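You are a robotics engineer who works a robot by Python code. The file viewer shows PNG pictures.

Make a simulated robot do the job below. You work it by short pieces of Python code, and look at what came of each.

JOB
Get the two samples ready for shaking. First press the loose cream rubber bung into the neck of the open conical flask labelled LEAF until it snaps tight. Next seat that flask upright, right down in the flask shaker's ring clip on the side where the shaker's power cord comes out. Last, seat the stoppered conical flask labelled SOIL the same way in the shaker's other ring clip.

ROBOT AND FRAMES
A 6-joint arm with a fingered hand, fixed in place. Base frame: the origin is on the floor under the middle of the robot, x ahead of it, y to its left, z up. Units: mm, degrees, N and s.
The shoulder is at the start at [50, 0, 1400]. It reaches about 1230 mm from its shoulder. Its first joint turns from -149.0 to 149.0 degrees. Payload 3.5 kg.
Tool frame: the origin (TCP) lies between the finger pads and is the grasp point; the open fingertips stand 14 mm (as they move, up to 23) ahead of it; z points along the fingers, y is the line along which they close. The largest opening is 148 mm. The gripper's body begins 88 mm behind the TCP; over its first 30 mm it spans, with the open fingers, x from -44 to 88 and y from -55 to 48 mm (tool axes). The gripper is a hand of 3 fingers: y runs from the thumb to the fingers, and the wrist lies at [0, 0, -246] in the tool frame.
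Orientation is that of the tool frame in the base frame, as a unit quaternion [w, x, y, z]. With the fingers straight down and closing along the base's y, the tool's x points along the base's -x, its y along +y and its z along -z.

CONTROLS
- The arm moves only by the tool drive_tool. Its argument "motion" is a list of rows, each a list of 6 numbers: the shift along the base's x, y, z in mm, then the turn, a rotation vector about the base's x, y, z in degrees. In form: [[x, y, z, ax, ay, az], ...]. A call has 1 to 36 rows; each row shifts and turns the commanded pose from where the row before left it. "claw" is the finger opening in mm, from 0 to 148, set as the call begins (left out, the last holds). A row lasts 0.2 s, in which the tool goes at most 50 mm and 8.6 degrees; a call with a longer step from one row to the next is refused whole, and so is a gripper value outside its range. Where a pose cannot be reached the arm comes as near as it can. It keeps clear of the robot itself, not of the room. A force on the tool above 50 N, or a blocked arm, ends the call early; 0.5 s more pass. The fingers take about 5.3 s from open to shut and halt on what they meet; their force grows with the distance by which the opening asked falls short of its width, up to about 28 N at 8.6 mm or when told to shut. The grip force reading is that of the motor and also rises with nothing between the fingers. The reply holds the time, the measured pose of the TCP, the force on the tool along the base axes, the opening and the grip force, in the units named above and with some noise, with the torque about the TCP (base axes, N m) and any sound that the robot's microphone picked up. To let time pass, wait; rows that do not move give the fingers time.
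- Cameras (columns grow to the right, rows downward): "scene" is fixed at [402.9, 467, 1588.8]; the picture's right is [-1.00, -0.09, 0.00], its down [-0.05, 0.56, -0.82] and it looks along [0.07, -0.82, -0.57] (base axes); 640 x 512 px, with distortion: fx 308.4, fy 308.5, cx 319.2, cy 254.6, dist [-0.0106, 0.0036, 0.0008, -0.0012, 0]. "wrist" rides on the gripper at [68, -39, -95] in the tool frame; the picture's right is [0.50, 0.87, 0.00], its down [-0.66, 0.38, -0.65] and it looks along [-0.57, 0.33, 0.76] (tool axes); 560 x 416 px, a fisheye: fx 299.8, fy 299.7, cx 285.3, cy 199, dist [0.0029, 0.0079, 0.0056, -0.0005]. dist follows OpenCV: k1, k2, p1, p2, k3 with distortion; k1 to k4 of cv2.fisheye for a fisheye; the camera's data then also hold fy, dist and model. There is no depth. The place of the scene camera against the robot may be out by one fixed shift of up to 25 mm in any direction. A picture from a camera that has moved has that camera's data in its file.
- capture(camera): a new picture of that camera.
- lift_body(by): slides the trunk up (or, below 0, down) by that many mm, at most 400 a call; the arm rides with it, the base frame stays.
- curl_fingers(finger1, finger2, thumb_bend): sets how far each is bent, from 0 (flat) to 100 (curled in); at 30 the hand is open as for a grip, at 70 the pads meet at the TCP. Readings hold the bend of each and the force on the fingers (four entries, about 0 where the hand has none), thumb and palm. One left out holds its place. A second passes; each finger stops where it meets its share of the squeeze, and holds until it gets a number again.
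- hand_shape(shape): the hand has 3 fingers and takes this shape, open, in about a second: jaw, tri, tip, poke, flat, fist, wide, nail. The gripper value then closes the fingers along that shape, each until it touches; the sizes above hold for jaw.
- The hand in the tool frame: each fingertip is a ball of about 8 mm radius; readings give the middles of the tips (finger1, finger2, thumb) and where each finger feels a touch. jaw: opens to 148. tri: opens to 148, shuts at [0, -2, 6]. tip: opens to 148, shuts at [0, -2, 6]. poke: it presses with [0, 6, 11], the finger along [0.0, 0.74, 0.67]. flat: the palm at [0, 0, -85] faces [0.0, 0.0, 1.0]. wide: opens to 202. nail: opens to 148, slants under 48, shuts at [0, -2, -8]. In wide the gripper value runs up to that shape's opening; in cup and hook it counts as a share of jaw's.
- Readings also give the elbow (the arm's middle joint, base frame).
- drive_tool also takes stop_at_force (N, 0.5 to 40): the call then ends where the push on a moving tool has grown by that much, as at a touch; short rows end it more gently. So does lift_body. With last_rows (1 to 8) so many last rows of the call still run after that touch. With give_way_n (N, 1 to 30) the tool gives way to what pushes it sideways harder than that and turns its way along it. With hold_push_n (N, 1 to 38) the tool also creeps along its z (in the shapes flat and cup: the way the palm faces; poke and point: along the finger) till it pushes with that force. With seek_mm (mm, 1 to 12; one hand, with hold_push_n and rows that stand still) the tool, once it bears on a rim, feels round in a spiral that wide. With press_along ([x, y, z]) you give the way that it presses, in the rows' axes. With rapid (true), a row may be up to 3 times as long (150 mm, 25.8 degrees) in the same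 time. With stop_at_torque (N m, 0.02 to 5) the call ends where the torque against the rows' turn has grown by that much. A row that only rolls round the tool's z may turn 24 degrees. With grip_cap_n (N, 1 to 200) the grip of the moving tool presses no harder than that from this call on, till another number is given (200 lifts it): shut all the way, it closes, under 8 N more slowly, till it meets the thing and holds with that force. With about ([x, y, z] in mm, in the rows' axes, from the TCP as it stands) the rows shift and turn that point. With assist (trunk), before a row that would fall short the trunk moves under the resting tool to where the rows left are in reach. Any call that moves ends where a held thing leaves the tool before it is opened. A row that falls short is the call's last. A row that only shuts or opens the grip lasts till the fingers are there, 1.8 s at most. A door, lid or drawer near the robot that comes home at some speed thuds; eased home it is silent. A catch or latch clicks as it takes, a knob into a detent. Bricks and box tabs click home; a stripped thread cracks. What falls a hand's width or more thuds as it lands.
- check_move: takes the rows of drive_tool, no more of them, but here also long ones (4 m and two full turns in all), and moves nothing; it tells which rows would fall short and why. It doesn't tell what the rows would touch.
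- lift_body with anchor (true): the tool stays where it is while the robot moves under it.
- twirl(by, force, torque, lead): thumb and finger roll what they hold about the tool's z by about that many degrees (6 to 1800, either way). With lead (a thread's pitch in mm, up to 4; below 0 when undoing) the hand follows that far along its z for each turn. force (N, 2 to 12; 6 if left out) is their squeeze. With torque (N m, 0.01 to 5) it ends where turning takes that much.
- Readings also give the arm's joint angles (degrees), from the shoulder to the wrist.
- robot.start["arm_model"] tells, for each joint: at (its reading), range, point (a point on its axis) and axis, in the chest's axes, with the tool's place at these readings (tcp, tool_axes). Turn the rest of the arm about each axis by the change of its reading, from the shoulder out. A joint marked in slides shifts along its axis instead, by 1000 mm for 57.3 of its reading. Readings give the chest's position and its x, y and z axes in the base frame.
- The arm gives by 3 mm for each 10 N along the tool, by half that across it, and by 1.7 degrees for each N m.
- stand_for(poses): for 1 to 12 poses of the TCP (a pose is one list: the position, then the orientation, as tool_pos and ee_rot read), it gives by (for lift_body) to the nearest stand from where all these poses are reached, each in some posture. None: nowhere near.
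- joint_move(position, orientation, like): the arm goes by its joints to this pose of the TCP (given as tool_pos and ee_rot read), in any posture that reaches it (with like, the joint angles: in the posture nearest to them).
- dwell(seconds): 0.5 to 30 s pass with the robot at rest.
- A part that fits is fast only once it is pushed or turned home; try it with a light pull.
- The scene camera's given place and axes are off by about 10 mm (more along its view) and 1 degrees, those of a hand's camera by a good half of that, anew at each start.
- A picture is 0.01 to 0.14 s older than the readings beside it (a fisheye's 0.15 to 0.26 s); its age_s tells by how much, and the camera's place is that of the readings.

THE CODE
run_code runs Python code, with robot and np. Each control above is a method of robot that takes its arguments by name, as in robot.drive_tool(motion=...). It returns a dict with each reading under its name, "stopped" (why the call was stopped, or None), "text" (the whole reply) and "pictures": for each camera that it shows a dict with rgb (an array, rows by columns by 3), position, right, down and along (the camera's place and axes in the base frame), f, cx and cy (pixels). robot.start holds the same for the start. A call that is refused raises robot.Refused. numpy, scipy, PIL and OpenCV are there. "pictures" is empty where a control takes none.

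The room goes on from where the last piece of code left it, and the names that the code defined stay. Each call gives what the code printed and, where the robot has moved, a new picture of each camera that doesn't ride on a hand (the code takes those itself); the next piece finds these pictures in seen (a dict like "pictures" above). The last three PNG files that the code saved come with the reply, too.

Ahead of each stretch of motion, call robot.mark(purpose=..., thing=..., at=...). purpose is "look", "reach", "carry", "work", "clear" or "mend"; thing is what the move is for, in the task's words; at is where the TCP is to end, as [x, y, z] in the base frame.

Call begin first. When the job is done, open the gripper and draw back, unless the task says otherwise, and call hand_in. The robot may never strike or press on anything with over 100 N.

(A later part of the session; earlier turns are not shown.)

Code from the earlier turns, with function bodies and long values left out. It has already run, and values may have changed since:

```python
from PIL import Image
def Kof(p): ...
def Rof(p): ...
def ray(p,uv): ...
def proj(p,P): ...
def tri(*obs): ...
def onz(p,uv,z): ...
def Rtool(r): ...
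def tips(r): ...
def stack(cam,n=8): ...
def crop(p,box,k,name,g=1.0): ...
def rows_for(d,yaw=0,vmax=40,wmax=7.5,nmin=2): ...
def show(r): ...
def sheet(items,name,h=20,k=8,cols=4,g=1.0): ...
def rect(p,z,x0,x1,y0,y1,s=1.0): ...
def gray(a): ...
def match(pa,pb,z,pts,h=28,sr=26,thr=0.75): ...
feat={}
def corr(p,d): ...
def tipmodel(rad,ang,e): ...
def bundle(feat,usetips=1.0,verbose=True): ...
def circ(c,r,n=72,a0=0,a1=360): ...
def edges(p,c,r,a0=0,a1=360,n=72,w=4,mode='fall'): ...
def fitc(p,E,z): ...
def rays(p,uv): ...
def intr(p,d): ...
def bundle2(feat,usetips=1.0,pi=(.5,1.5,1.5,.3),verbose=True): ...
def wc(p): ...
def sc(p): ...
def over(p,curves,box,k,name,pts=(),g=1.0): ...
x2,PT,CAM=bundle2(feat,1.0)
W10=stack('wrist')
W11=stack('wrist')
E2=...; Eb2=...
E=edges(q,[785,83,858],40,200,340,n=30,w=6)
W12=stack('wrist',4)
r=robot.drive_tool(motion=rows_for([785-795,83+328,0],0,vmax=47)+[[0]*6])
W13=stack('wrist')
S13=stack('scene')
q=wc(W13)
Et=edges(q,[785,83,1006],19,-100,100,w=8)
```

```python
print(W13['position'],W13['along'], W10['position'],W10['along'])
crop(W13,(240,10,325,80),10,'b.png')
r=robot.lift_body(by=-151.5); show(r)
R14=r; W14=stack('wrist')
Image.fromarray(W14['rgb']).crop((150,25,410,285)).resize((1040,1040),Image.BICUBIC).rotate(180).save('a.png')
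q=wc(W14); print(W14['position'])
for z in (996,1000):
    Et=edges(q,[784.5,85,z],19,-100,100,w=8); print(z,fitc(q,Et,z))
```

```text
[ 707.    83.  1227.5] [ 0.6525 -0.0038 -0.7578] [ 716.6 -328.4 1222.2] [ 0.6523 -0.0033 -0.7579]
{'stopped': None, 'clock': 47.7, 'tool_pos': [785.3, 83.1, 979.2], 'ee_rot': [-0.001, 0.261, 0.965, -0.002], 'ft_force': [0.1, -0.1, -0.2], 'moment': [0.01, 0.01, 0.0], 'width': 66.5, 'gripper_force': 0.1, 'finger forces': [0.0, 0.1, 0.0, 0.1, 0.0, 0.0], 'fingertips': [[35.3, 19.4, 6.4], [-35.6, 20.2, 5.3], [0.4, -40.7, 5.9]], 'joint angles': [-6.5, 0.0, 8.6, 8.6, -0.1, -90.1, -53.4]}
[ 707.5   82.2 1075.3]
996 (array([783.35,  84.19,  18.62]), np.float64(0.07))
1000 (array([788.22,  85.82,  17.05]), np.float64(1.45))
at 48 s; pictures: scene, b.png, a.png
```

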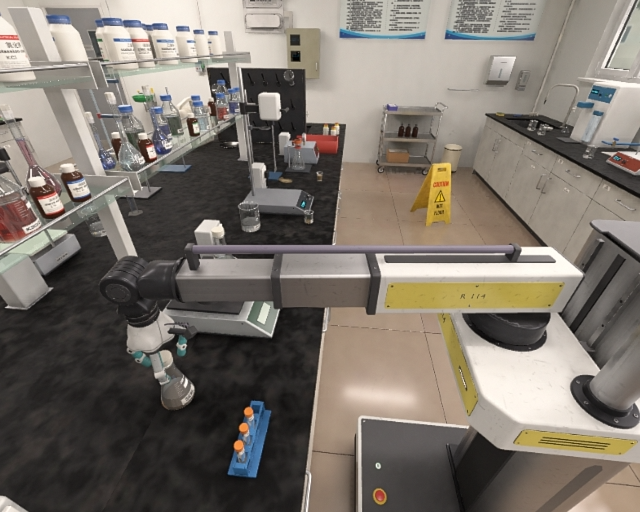

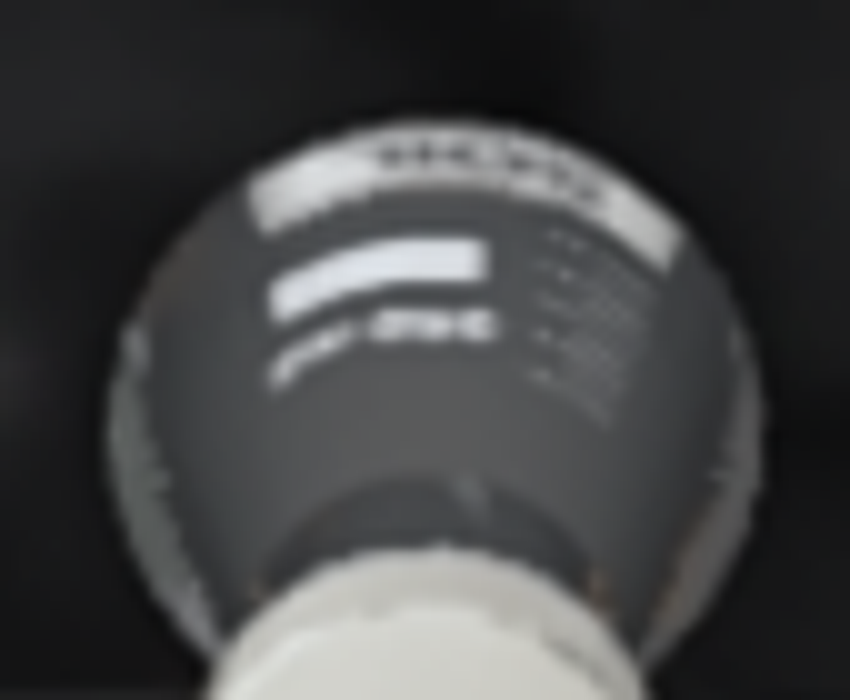

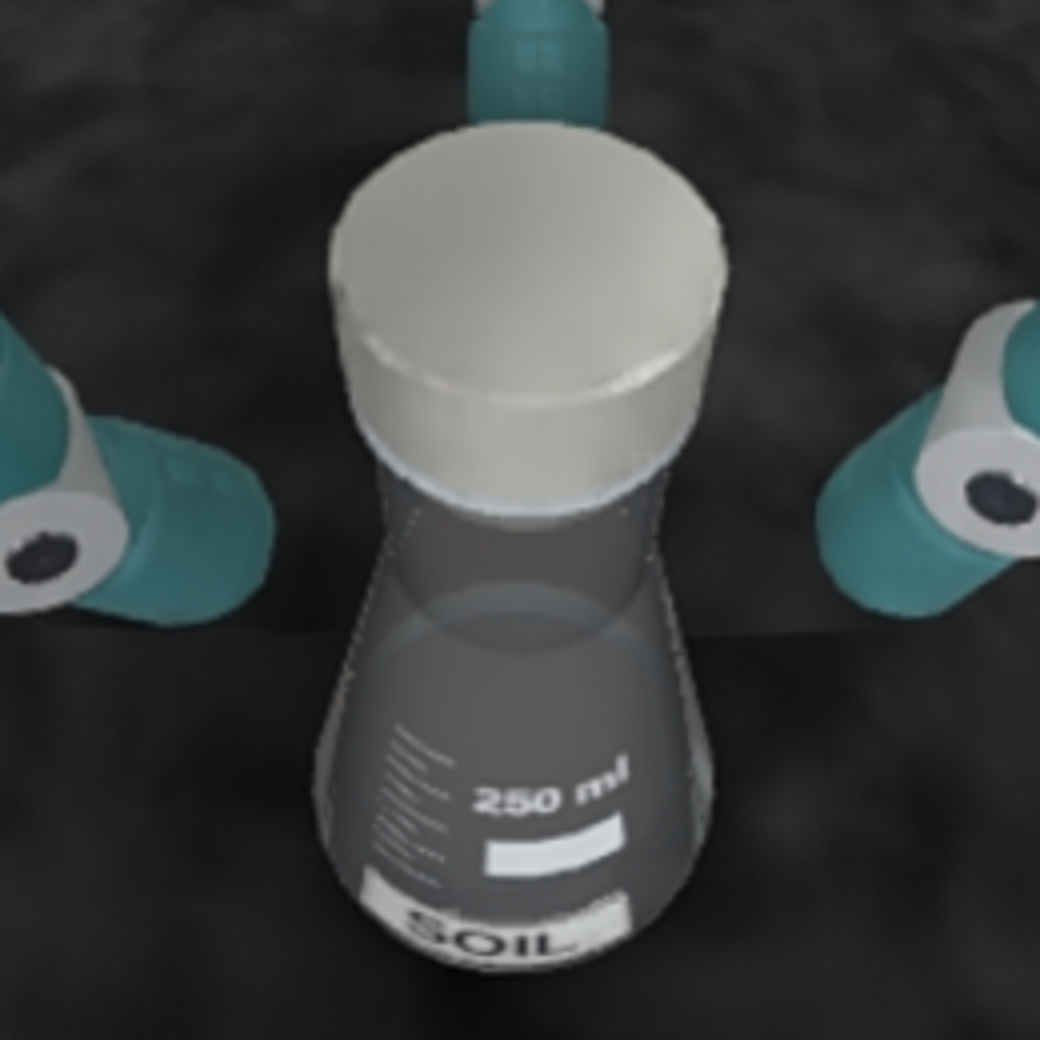

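```python
r=robot.drive_tool(motion=[[-0.75,0.85,0,0,0,0]]*2+[[0]*6]*2,claw=20,grip_cap_n=20); print(r['text'])
R15=r
if 25<r['width']<34 and r['gripper_force']>8:
    robot.mark(purpose='carry',thing="SOIL flask to the shaker's other ring clip",at=[795,-194.3,1075])
    r=robot.lift_body(by=145); show(r)
    if not r['stopped'] and r['width']>25:
        r=robot.drive_tool(motion=rows_for([795-783.8,-194.3-84.4,0],0,vmax=40)+[[0]*6]*2); print(r['text'])
    R16=r; W16=stack('wrist'); S16=stack('scene')
    crop(W16,(0,0,560,416),2,'a.png',0.8)
    crop(S16,(160,190,260,315),8,'c.png',0.8)
    q=wc(W16); zb=997
    print('ring',fitc(q,edges(q,[794.5,-194,967],46,105,255,n=40,w=4,mode='ridge'),967))
    print('body',fitc(q,edges(q,[795,-194.5,zb+14],39.3,95,265,n=40,w=4),zb+14))
    print('top',fitc(q,edges(q,[795,-194.5,zb+156],19,-100,100,w=6),zb+156))
```

```text
clock: 49.0
tool_pos: [784.7, 84.0, 981.3]
ee_rot: [-0.001, 0.261, 0.965, -0.002]
ft_force: [-0.4, 0.7, 0.1]
mean force: [-0.1, 0.03, 0.51]
moment: [0.01, -0.02, 0.03]
width: 30.2
gripper_force: 14.4
shape: jaw
bend: [63.0, 62.0, 62.0]
finger forces: [11.4, 10.0, 0.0, 0.1, 11.0, 0.0]
fingertips: [[18.7, 11.0, 4.6], [-19.9, 11.2, 4.6], [-0.3, -21.0, 5.4]]
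touch: [[14.7, 9.2, 5.8], [-15.3, 8.7, 5.4], [-0.1, -15.7, 4.7]]
joint angles: [-6.6, 0.0, 8.6, 8.6, -0.1, -90.1, -53.3]
elbow: [685.4, 74.0, 1227.5]
joints allow a turn about the tool's z of: [220.0, -110.0]
trunk travel left (down, up): [-741.0, 229.0]
chest position: [0.3, 0.1, 1226.3]
chest axes: [[1.0, 0.0, -0.0002], [0.0, 1.0, -0.0001], [0.0002, 0.0001, 1.0]]
{'stopped': None, 'clock': 51.2, 'tool_pos': [784.8, 84.8, 1126.9], 'ee_rot': [-0.001, 0.261, 0.965, -0.002], 'ft_force': [-0.3, -0.4, -2.2], 'moment': [0.0, -0.04, 0.02], 'width': 29.9, 'gripper_force': 19.8, 'finger forces': [17.5, 16.5, 0.1, 0.1, 17.1, 0.0], 'fingertips': [[18.5, 10.8, 5.8], [-19.9, 11.2, 4.6], [-0.3, -21.0, 5.4]], 'joint angles': [-6.6, 0.0, 8.6, 8.6, -0.1, -90.1, -53.3]}
clock: 53.0
tool_pos: [792.8, -98.5, 1126.4]
ee_rot: [-0.001, 0.26, 0.966, -0.001]
ft_force: [0.2, 0.6, -2.3]
moment: [0.0, 0.03, -0.02]
width: 29.8
gripper_force: 19.8
shape: jaw
bend: [63.0, 63.0, 62.0]
finger forces: [18.6, 16.8, 0.0, 0.0, 17.4, 0.0]
fingertips: [[18.5, 10.8, 5.8], [-19.6, 11.3, 4.7], [-0.3, -21.0, 5.4]]
touch: [[15.0, 9.0, 5.4], [-15.0, 9.1, 5.1], [0.3, -15.6, 4.9]]
joint angles: [7.5, 0.0, 8.9, 8.9, -0.1, -90.1, -67.4]
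elbow: [693.9, -83.7, 1372.5]
out of reach, approached as far as the arm can: row 7 (row 7: the arm can't take that pose from this posture; short by 13.0 mm and 0.0 degrees)
joints allow a turn about the tool's z of: [240.0, -100.0]
trunk travel left (down, up): [-886.0, 84.0]
chest position: [0.0, 0.1, 1372.0]
chest axes: [[1.0, 0.0, -0.0002], [0.0, 1.0, -0.0002], [0.0002, 0.0002, 1.0]]
ring (array([ 794.99, -195.  ,   46.1 ]), np.float64(0.09))
body (array([ 796.27, -194.62,   41.37]), np.float64(1.24))
top (array([ 791.54, -194.46,   20.55]), np.float64(1.91))
at 53 s; pictures: scene, a.png, c.png
```

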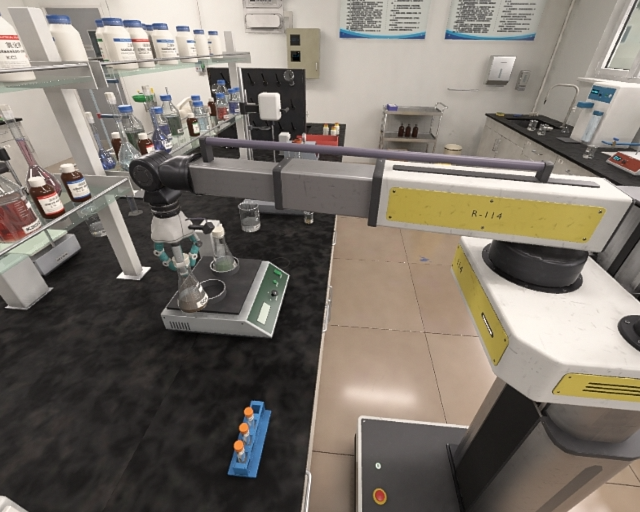

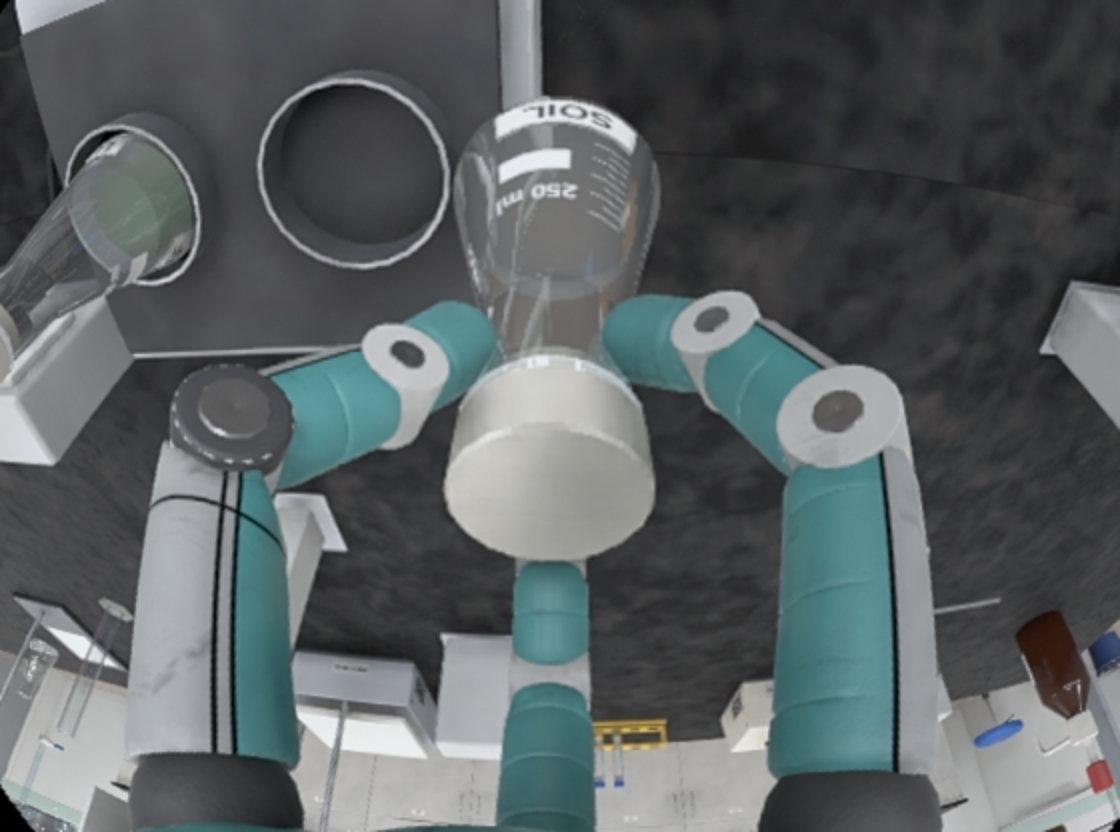

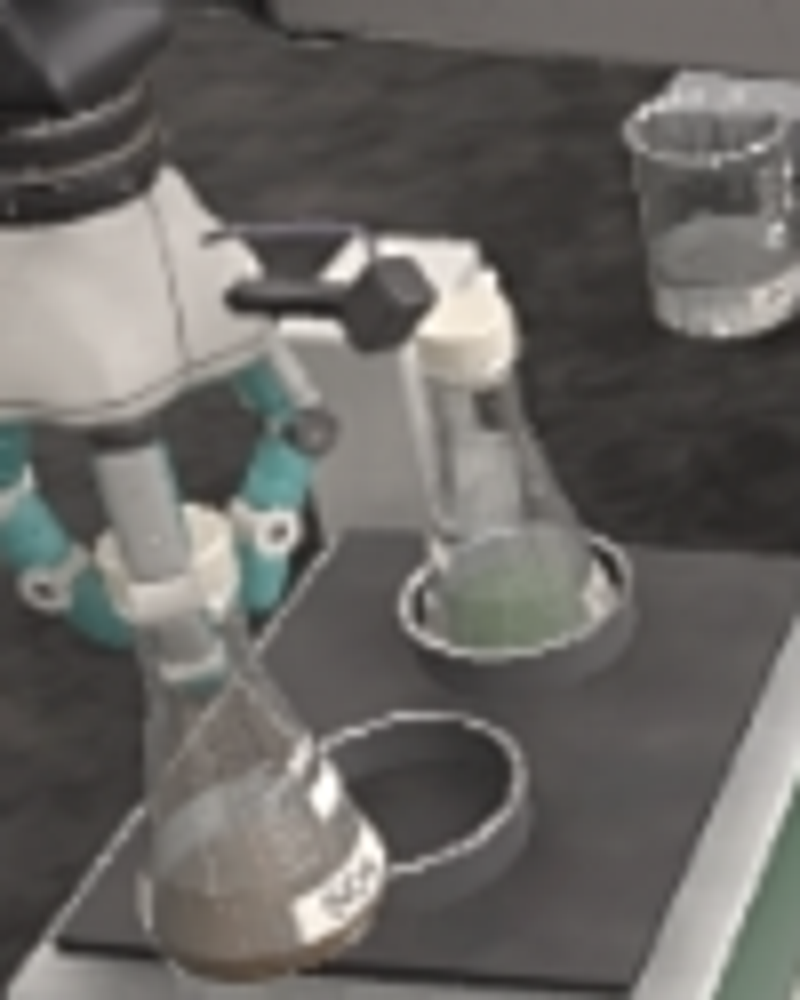

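```python
print('body',fitc(q,edges(q,[792.8,-99.5,zb+14],39.3,95,265,n=40,w=4),zb+14))
print('top',fitc(q,edges(q,[792.8,-98.5,zb+156],19,-100,100,w=6),zb+156))
print('ring',fitc(q,edges(q,[794.5,-194,967],46,n=60,w=4,mode='ridge'),967))
rows=rows_for([2,-95.5,0],0,vmax=25)+[[0]*6]*2
print(robot.check_move(motion=rows)['text'])
```

```text
body (array([794.11, -99.28,  39.31]), np.float64(0.22))
top (array([793.7 , -97.63,  18.66]), np.float64(0.11))
ring (array([ 794.85, -195.07,   46.02]), np.float64(0.09))
every row is in reach
fingertips at the last pose, as now bent (base frame): [[782.0, -175.0, 1122.0], [816.0, -193.0, 1123.0], [783.0, -212.0, 1123.0]]
at 53 s; pictures: scene
```

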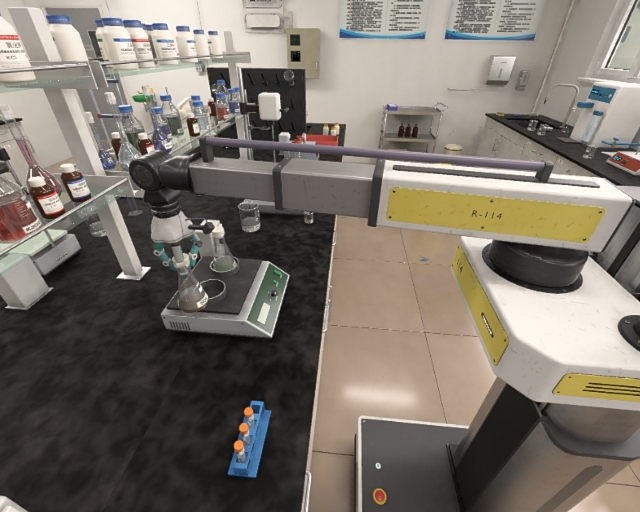

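```python
robot.mark(purpose='carry',thing="SOIL flask to the shaker's other ring clip",at=[794,-194,1075])
r=robot.drive_tool(motion=rows_for([1,-95.6,0],0,vmax=25)+[[0]*6]); print(r['text'])
R17=r; W17=stack('wrist')
crop(W17,(0,0,560,416),2,'a.png',0.8)
q=wc(W17)
print('ring',fitc(q,edges(q,[794.5,-194,967],46,105,255,n=40,w=4,mode='ridge'),967))
print('body',fitc(q,edges(q,[795,-194.5,zb+14],39.3,95,265,n=40,w=4),zb+14))
```

```text
clock: 54.1
tool_pos: [792.5, -133.9, 1126.5]
ee_rot: [-0.001, 0.26, 0.966, -0.002]
ft_force: [0.9, -0.9, -0.9]
moment: [-0.02, 0.02, 0.01]
width: 29.8
gripper_force: 20.6
shape: jaw
bend: [63.0, 63.0, 62.0]
finger forces: [18.6, 16.8, 0.1, 0.0, 17.7, 0.1]
fingertips: [[18.5, 10.8, 5.8], [-19.6, 11.3, 4.7], [-0.3, -21.0, 5.4]]
touch: [[15.0, 8.6, 6.2], [-15.2, 8.7, 4.6], [0.3, -16.4, 4.7]]
joint angles: [10.2, 0.0, 9.0, 9.0, -0.1, -90.1, -70.0]
elbow: [692.8, -116.7, 1369.9]
out of reach, approached as far as the arm can: row 3 (row 3: the arm can't take that pose from this posture; short by 11.0 mm and 0.0 degrees)
joints allow a turn about the tool's z of: [240.0, -100.0]
trunk travel left (down, up): [-886.0, 84.0]
chest position: [-0.1, 0.0, 1372.0]
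chest axes: [[1.0, 0.0, -0.0002], [0.0, 1.0, -0.0002], [0.0002, 0.0002, 1.0]]
ring (array([ 794.81, -194.12,   46.25]), np.float64(0.09))
body (array([ 794.48, -195.11,   39.77]), np.float64(0.89))
at 54 s; pictures: scene, a.png
```

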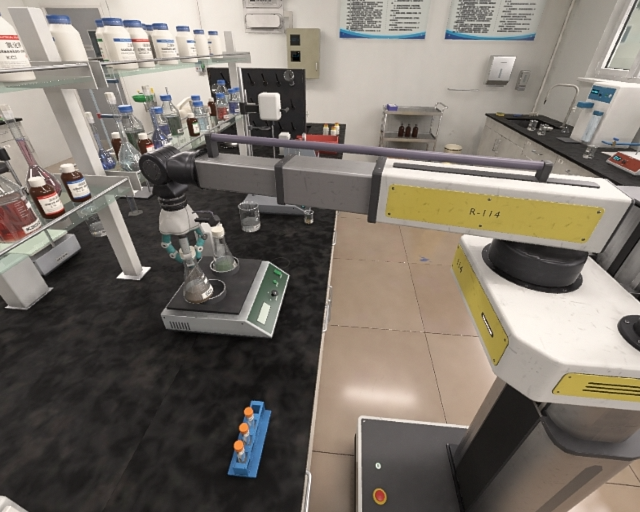

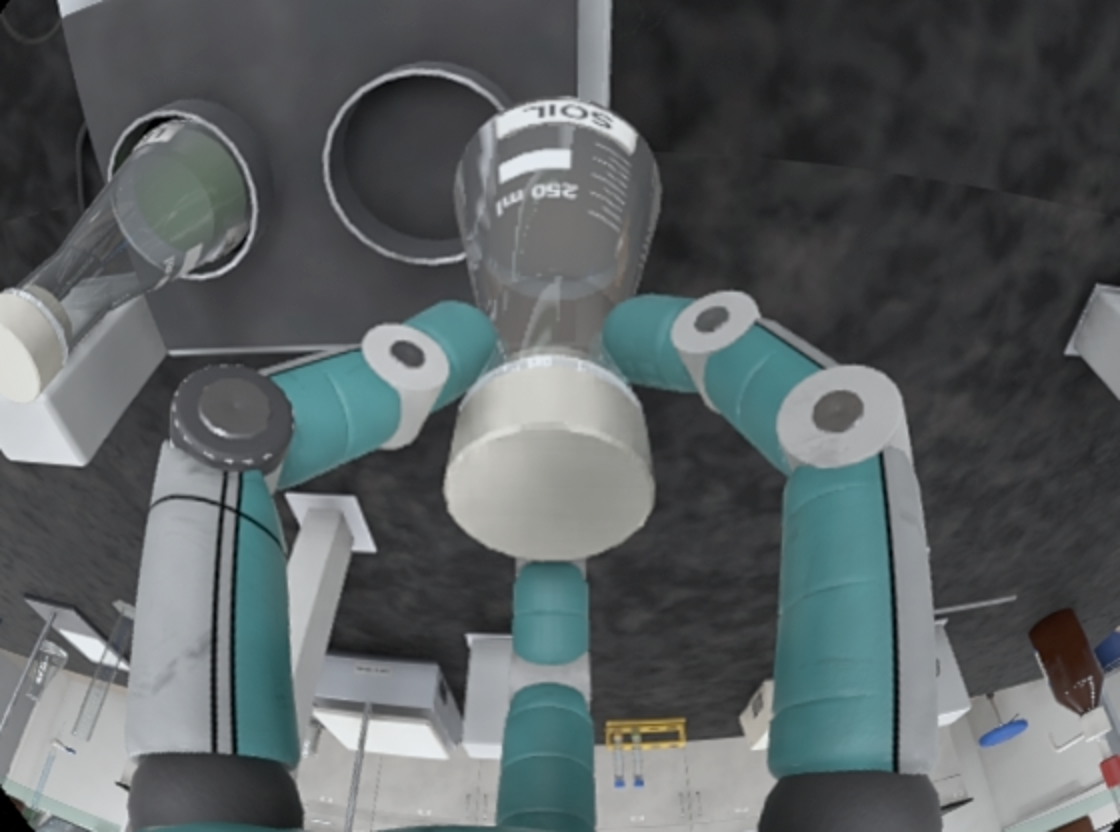

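```python
for dz in (-8,-6,-5,-4,-3,-2,-1.5,-1,-.5,0,.5,1,1.5,2,3,4,5,6,8):
    t=robot.check_move(motion=[[0,-10,dz,0,0,0]]+[[0,-10,0,0,0,0]]*5)['text']; print(dz,t[:150].replace('\n',' | '))
```

```text
-8 would fall short: row 1 (row 1: the arm can't take that pose from this posture; short by 11.0 mm and 0.0 degrees; no clear posture reaches the last po
-6 would fall short: row 1 (row 1: the arm can't take that pose from this posture; short by 10.0 mm and 0.0 degrees; no clear posture reaches the last po
-5 would fall short: row 1 (row 1: the arm can't take that pose from this posture; short by 9.0 mm and 0.0 degrees; no clear posture reaches the last pos
-4 would fall short: row 1 (row 1: the arm can't take that pose from this posture; short by 7.0 mm and 0.0 degrees; no clear posture reaches the last pos
-3 would fall short: row 1 (row 1: the arm can't take that pose from this posture; short by 6.0 mm and 0.0 degrees; no clear posture reaches the last pos
-2 every row is in reach | fingertips at the last pose, as now bent (base frame): [[781.0, -176.0, 1118.0], [814.0, -194.0, 1118.0], [781.0, -213.0, 1119.0
-1.5 every row is in reach | fingertips at the last pose, as now bent (base frame): [[781.0, -176.0, 1118.0], [814.0, -194.0, 1119.0], [781.0, -213.0, 1119.0
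-1 every row is in reach | fingertips at the last pose, as now bent (base frame): [[781.0, -176.0, 1119.0], [814.0, -194.0, 1119.0], [781.0, -213.0, 1120.0
-0.5 every row is in reach | fingertips at the last pose, as now bent (base frame): [[781.0, -176.0, 1119.0], [814.0, -194.0, 1120.0], [781.0, -213.0, 1120.0
0 every row is in reach | fingertips at the last pose, as now bent (base frame): [[781.0, -176.0, 1120.0], [814.0, -194.0, 1120.0], [781.0, -213.0, 1121.0
0.5 every row is in reach | fingertips at the last pose, as now bent (base frame): [[781.0, -176.0, 1120.0], [814.0, -194.0, 1121.0], [781.0, -213.0, 1121.0
1 every row is in reach | fingertips at the last pose, as now bent (base frame): [[781.0, -176.0, 1121.0], [814.0, -194.0, 1121.0], [781.0, -213.0, 1122.0
1.5 every row is in reach | fingertips at the last pose, as now bent (base frame): [[781.0, -176.0, 1121.0], [814.0, -194.0, 1122.0], [781.0, -213.0, 1122.0
2 every row is in reach | fingertips at the last pose, as now bent (base frame): [[781.0, -176.0, 1122.0], [814.0, -194.0, 1122.0], [781.0, -213.0, 1123.0
3 would fall short: row 1 (row 1: the arm can't take that pose from this posture; short by 7.0 mm and 0.0 degrees; no clear posture reaches the last pos
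4 would fall short: row 1 (row 1: the arm can't take that pose from this posture; short by 9.0 mm and 0.0 degrees; no clear posture reaches the last pos
5 would fall short: row 1 (row 1: the arm can't take that pose from this posture; short by 9.0 mm and 0.0 degrees; no clear posture reaches the last pos
6 would fall short: row 1 (row 1: the arm can't take that pose from this posture; short by 11.0 mm and 0.0 degrees; no clear posture reaches the last po
8 would fall short: row 1 (row 1: the arm can't take that pose from this posture; short by 12.0 mm and 0.0 degrees; no clear posture reaches the last po
at 54 s; pictures: scene
```

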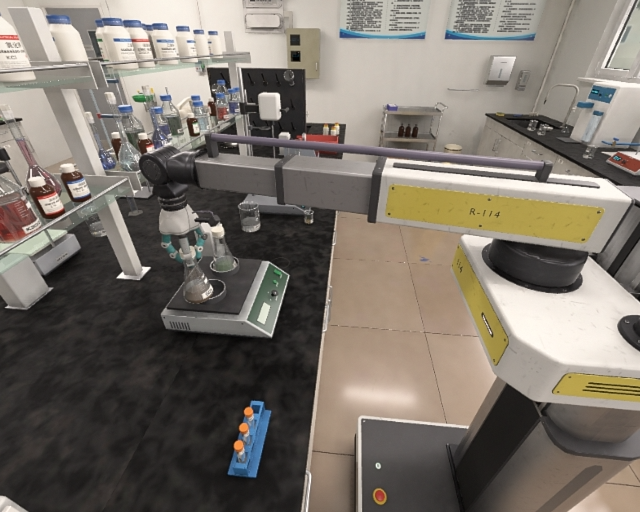

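```python
b=fitc(q,edges(q,[794,-134.5,zb+14],39.3,95,265,n=40,w=4),zb+14)[0]; print(b)
d=np.array([794.7-b[0],-194.3-b[1],0]); print(d)
r=robot.drive_tool(motion=rows_for(d,0,vmax=11)+[[0]*6]); print(r['text'])
R18=r; W18=stack('wrist')
crop(W18,(0,0,560,416),2,'a.png',0.8)
q=wc(W18)
print('ring',fitc(q,edges(q,[794.5,-194,967],46,105,255,n=40,w=4,mode='ridge'),967))
print('body',fitc(q,edges(q,[r['tool_pos'][0]+1,r['tool_pos'][1]-.5,zb+14],39.3,95,265,n=40,w=4),zb+14))
```

```text
[ 794.14 -132.83   39.17]
[  0.56 -61.47   0.  ]
clock: 56.2
tool_pos: [792.7, -196.4, 1126.1]
ee_rot: [-0.001, 0.261, 0.965, -0.002]
ft_force: [-0.4, 0.1, -2.0]
moment: [-0.04, 0.04, 0.01]
width: 29.5
gripper_force: 20.1
shape: jaw
bend: [63.0, 63.0, 62.0]
finger forces: [17.6, 17.4, 0.1, 0.0, 17.8, 0.0]
fingertips: [[18.5, 10.8, 5.8], [-19.2, 10.9, 4.9], [-0.3, -21.0, 5.4]]
touch: [[15.3, 9.0, 5.9], [-15.2, 9.0, 4.9], [0.3, -15.9, 5.4]]
joint angles: [14.8, 0.0, 9.4, 9.4, -0.1, -90.1, -74.6]
elbow: [693.9, -168.6, 1372.2]
joints allow a turn about the tool's z of: [240.0, -90.0]
trunk travel left (down, up): [-886.0, 84.0]
chest position: [0.0, -0.2, 1372.0]
chest axes: [[1.0, 0.0, -0.0002], [0.0, 1.0, 0.0], [0.0002, 0.0, 1.0]]
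ring (array([ 795.46, -194.99,   45.99]), np.float64(0.09))
body (array([ 796.11, -197.18,   40.03]), np.float64(0.16))
at 56 s; pictures: scene, a.png
```

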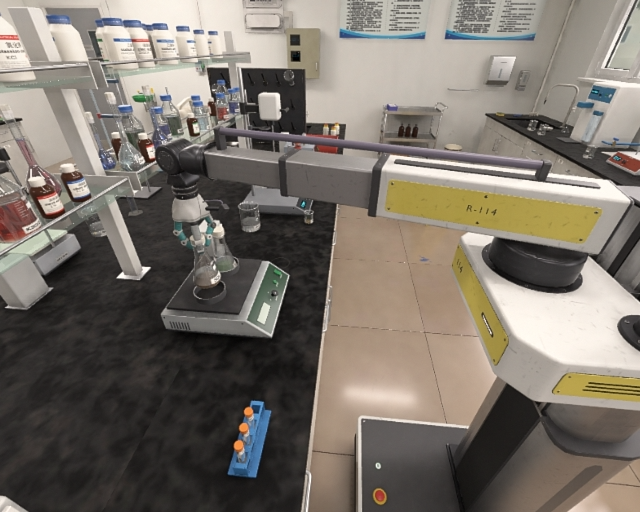

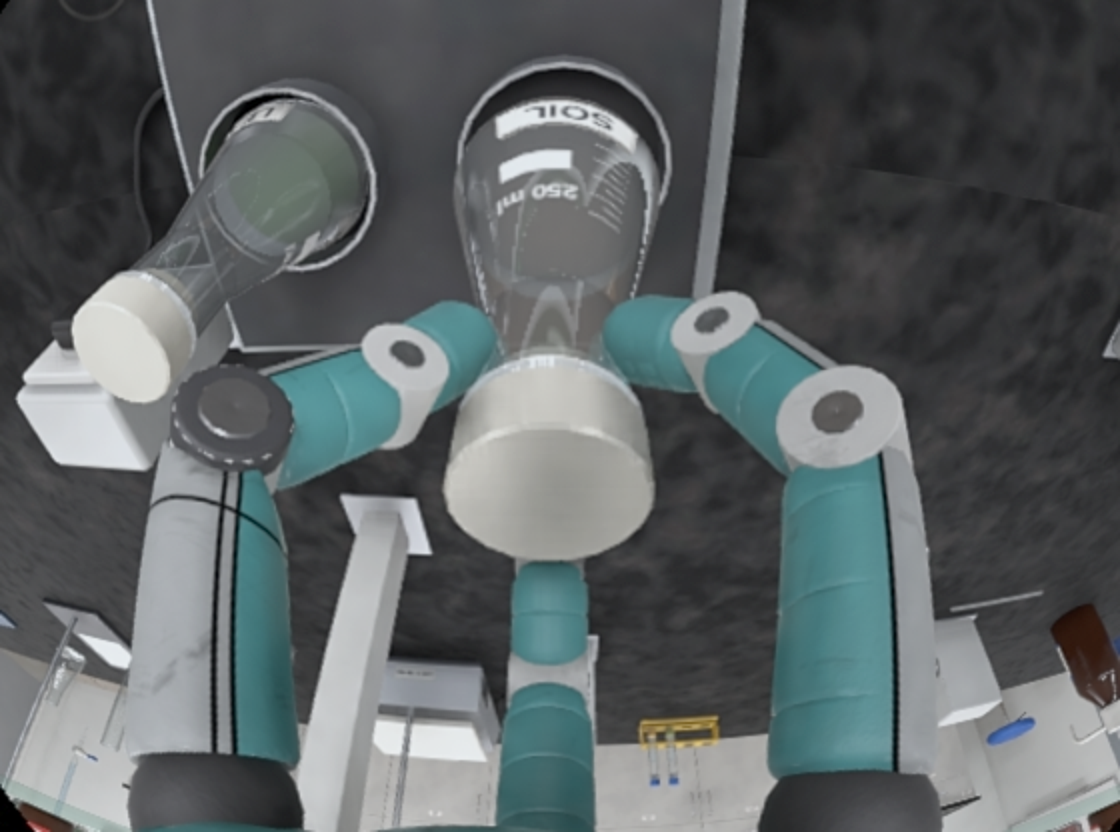

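```python
robot.mark(purpose='carry',thing="seat the SOIL flask in the shaker's other ring clip",at=[793,-196,1074.5])
r=robot.lift_body(by=-52,stop_at_force=9); show(r)
r=robot.dwell(seconds=0.5); print(r['text'])
W19=stack('wrist'); S19=stack('scene')
crop(W19,(0,0,560,416),2,'a.png',0.8)
crop(S19,(160,190,260,315),8,'c.png',0.8)
```

```text
{'stopped': 'the force on the tool changed by as much as was asked; the commanded pose is now the measured one', 'clock': 60.1, 'tool_pos': [792.1, -196.5, 1077.2], 'ee_rot': [-0.001, 0.261, 0.965, -0.002], 'ft_force': [0.0, 0.8, -2.6], 'moment': [0.02, -0.02, -0.01], 'width': 29.5, 'gripper_force': 20.3, 'finger forces': [18.4, 18.0, 0.0, 0.0, 17.8, 0.0], 'fingertips': [[18.5, 10.8, 5.8], [-19.2, 10.9, 4.9], [-0.3, -21.0, 5.4]], 'joint angles': [14.8, 0.0, 9.4, 9.4, -0.1, -90.1, -74.7]}
clock: 60.6
tool_pos: [792.3, -196.4, 1077.2]
ee_rot: [-0.001, 0.261, 0.965, -0.002]
ft_force: [-0.5, 0.3, -2.4]
mean force: [-0.17, 0.24, -2.38]
moment: [0.02, 0.06, -0.04]
width: 29.5
gripper_force: 19.9
shape: jaw
bend: [63.0, 63.0, 62.0]
finger forces: [18.5, 17.8, 0.1, 0.1, 17.8, 0.0]
fingertips: [[18.5, 10.8, 5.8], [-19.2, 10.9, 4.9], [-0.3, -21.0, 5.4]]
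touch: [[15.4, 9.8, 6.2], [-15.2, 9.6, 4.9], [0.0, -16.3, 4.7]]
joint angles: [14.8, 0.0, 9.4, 9.4, -0.1, -90.2, -74.7]
elbow: [694.1, -171.5, 1322.5]
trunk travel left (down, up): [-836.0, 134.0]
chest position: [0.2, 1.1, 1322.8]
chest axes: [[1.0, 0.0, -0.0002], [0.0, 1.0, 0.0], [0.0002, 0.0, 1.0]]
at 61 s; pictures: scene, a.png, c.png
```

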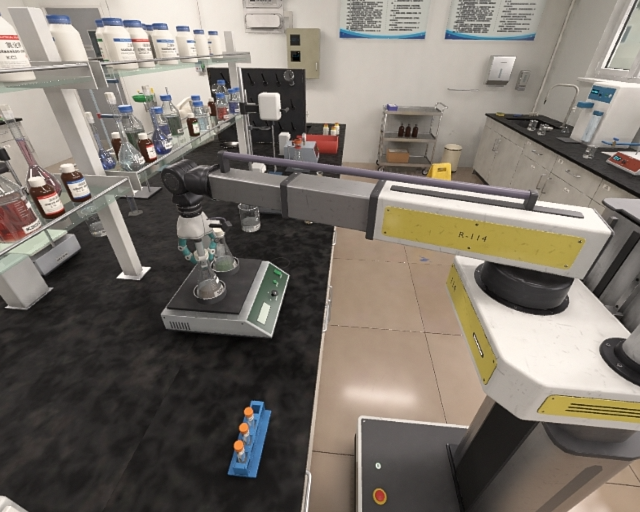

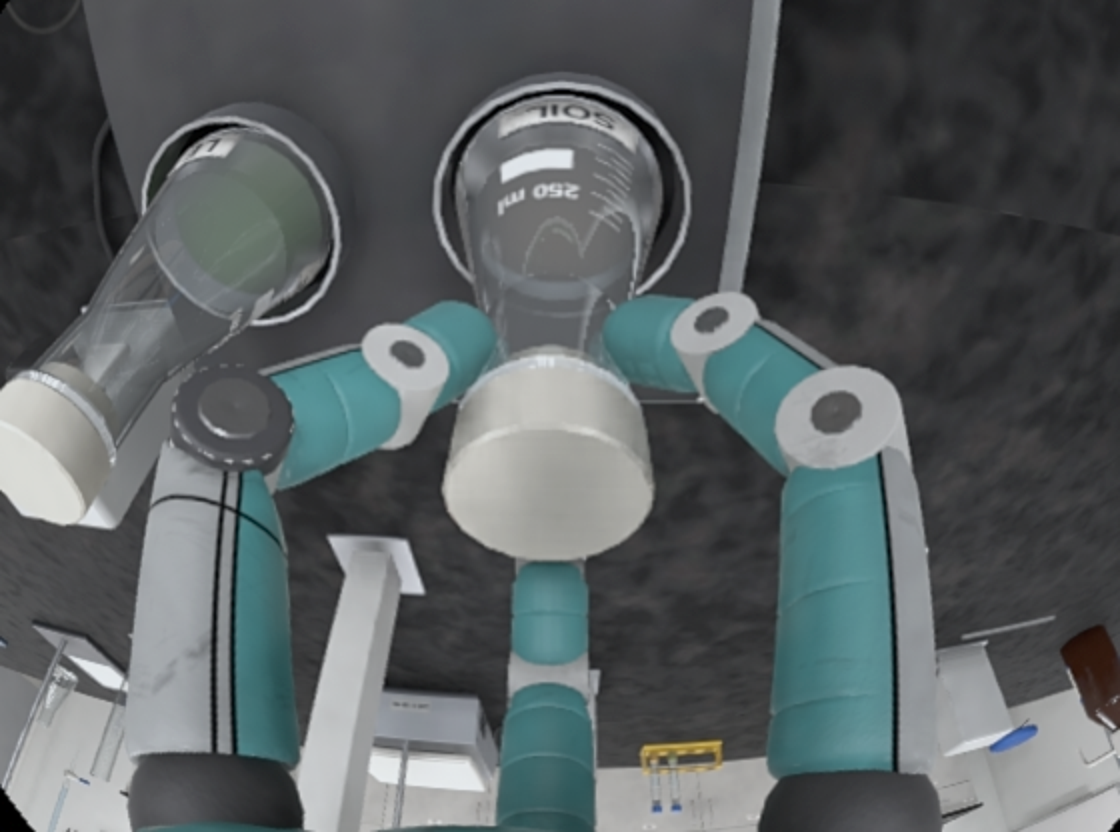

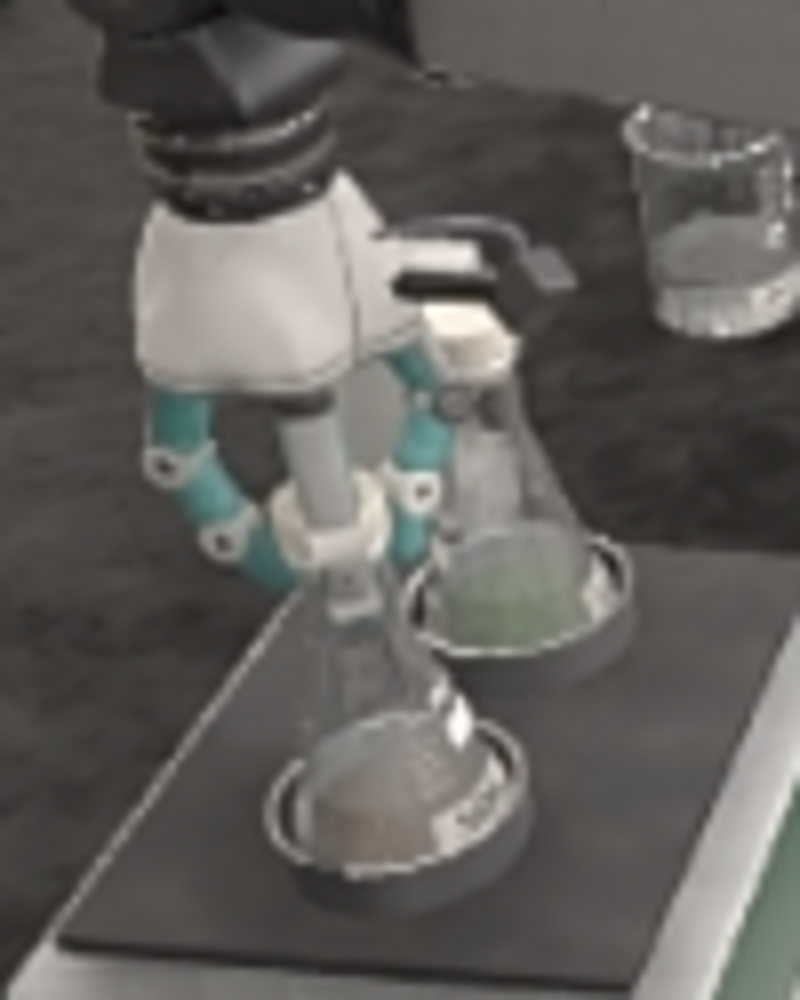

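```python
r=robot.lift_body(by=-1.5); show(r)
if r['ft_force'][2]>-0.8:
    robot.mark(purpose='clear',thing='SOIL flask',at=[580,-140,1160])
    r=robot.drive_tool(motion=[[0]*6],claw=66); show(r)
    r=robot.lift_body(by=85); show(r)
    r=robot.drive_tool(motion=rows_for([-212,56,0],0,vmax=24)+[[0]*6],claw=148); print(r['text'])
W20=stack('wrist'); S20=stack('scene')
Image.fromarray(W20['rgb']).resize((1120,832),Image.BICUBIC).rotate(180).save('a.png')
crop(S20,(150,200,300,345),7,'c.png',0.8)
```

```text
{'stopped': None, 'clock': 61.5, 'tool_pos': [791.5, -196.6, 1075.9], 'ee_rot': [0.0, 0.261, 0.965, -0.002], 'ft_force': [1.2, -0.8, 11.3], 'moment': [0.07, 0.03, 0.01], 'width': 29.5, 'gripper_force': 20.0, 'finger forces': [19.0, 19.7, 0.0, 0.0, 18.9, 0.1], 'fingertips': [[18.5, 10.8, 5.8], [-19.2, 10.9, 4.9], [-0.3, -21.0, 5.4]], 'joint angles': [14.8, 0.0, 9.4, 9.4, -0.1, -90.1, -74.7]}
{'stopped': None, 'clock': 63.9, 'tool_pos': [794.0, -196.3, 1074.1], 'ee_rot': [0.0, 0.261, 0.965, -0.002], 'ft_force': [0.4, 0.1, -0.1], 'moment': [-0.03, -0.03, 0.02], 'width': 66.6, 'gripper_force': 0.0, 'finger forces': [0.0, 0.0, 0.0, 0.1, 0.0, 0.1], 'fingertips': [[34.5, 19.7, 7.0], [-35.8, 20.8, 6.0], [0.1, -41.0, 6.1]], 'joint angles': [14.8, 0.0, 9.4, 9.4, -0.2, -90.1, -74.6]}
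{'stopped': None, 'clock': 65.5, 'tool_pos': [793.3, -196.0, 1160.7], 'ee_rot': [0.0, 0.261, 0.965, -0.002], 'ft_force': [0.2, -0.2, -0.9], 'moment': [0.04, 0.01, 0.0], 'width': 66.6, 'gripper_force': 0.0, 'finger forces': [0.1, 0.0, 0.0, 0.1, 0.1, 0.1], 'fingertips': [[34.5, 19.7, 7.0], [-35.8, 20.8, 6.0], [0.1, -41.0, 6.1]], 'joint angles': [14.8, 0.0, 9.4, 9.4, -0.2, -90.1, -74.6]}
clock: 68.7
tool_pos: [581.0, -141.3, 1160.3]
ee_rot: [0.0, 0.261, 0.965, -0.002]
ft_force: [0.2, -0.9, -0.1]
moment: [0.04, 0.02, -0.01]
width: 147.3
gripper_force: 0.1
shape: jaw
bend: [30.0, 30.0, 31.0]
finger forces: [0.1, 0.1, 0.1, 0.1, 0.0, 0.0]
fingertips: [[70.7, 41.2, 6.6], [-70.8, 40.7, 5.8], [0.1, -82.8, 5.7]]
joint angles: [14.9, 0.0, 3.2, 3.2, -0.2, -90.1, -74.7]
elbow: [485.6, -115.0, 1405.7]
joints allow a turn about the tool's z of: [240.0, -90.0]
trunk travel left (down, up): [-921.0, 49.0]
chest position: [-0.2, -0.7, 1407.8]
chest axes: [[1.0, 0.0, 0.0001], [0.0, 1.0, 0.0], [-0.0001, 0.0, 1.0]]
at 69 s; pictures: scene, a.png, c.png
```

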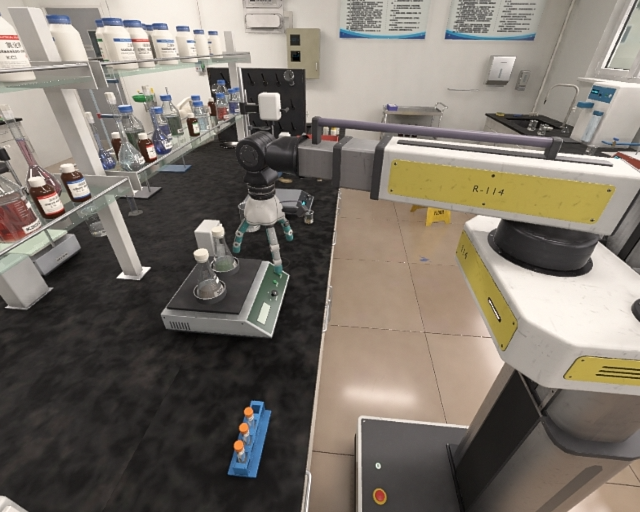

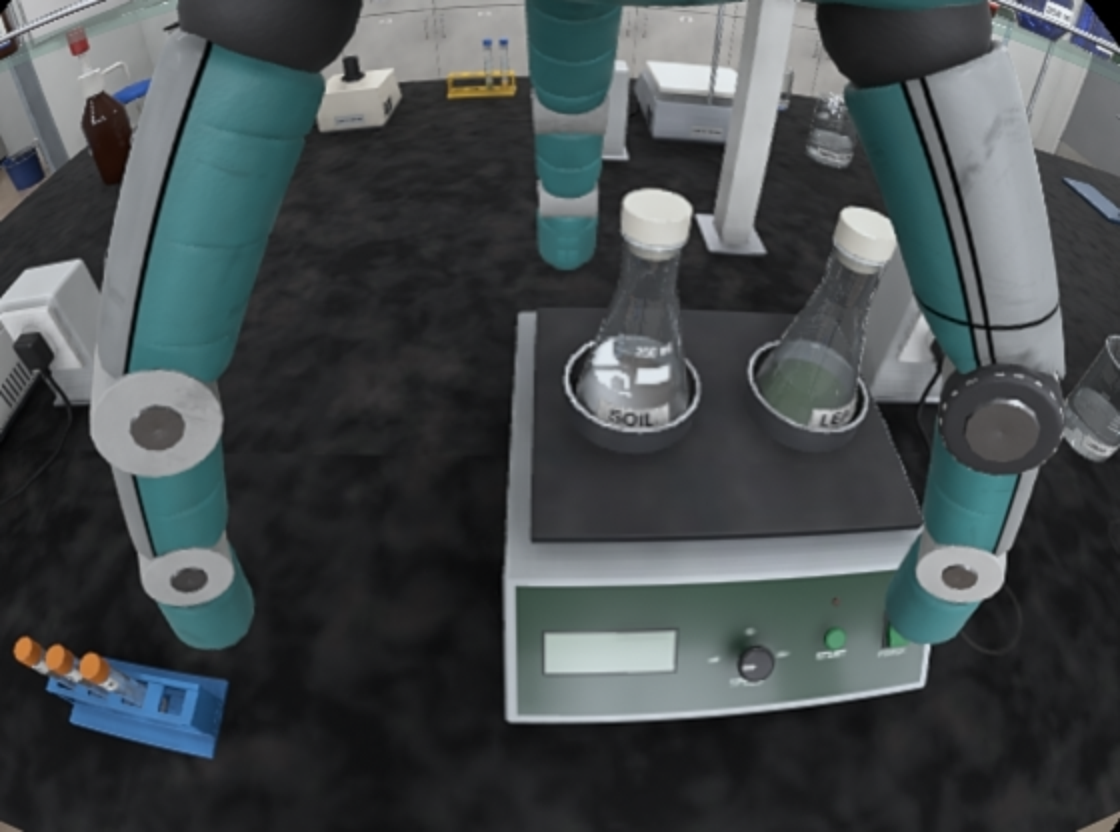

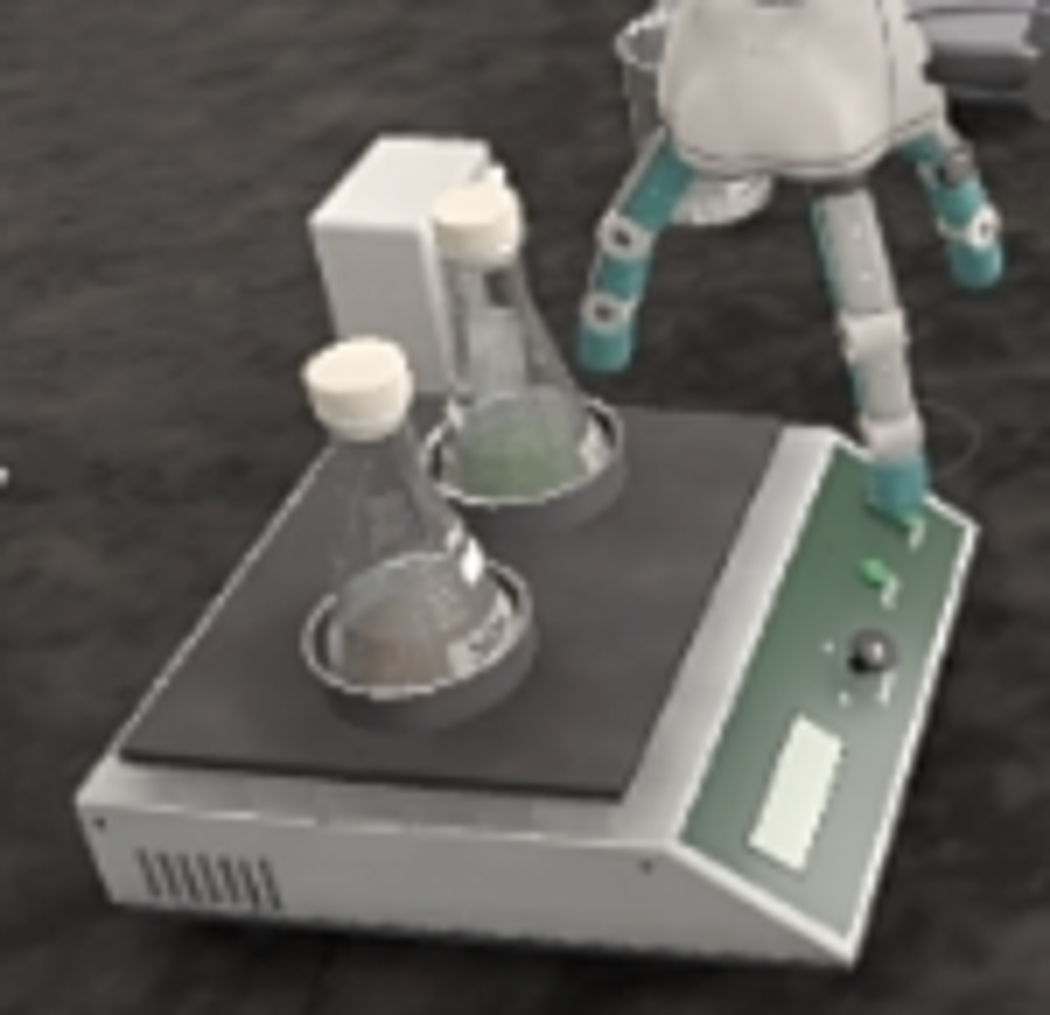

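```python
q=wc(W20); s=sc(S20)
print('SOIL top',tri((q,((1120-657)/2-.5,(832-206)/2-.5)),(s,(150+354/7-.5,200+368/7-.5))))
print('LEAF top',tri((q,((1120-869)/2-.5,(832-224)/2-.5)),(s,(150+474/7-.5,200+205/7-.5))))
print('expected z',945+155)
```

```text
SOIL top (array([ 794.4, -197.2, 1102.6]), [0.8, 0.8])
LEAF top (array([ 793.7, -328.2, 1103.8]), [0.9, 0.9])
expected z 1100
at 69 s; pictures: none, as the robot has not moved
```

Request:
hand_in()

```text
Handed in.
```

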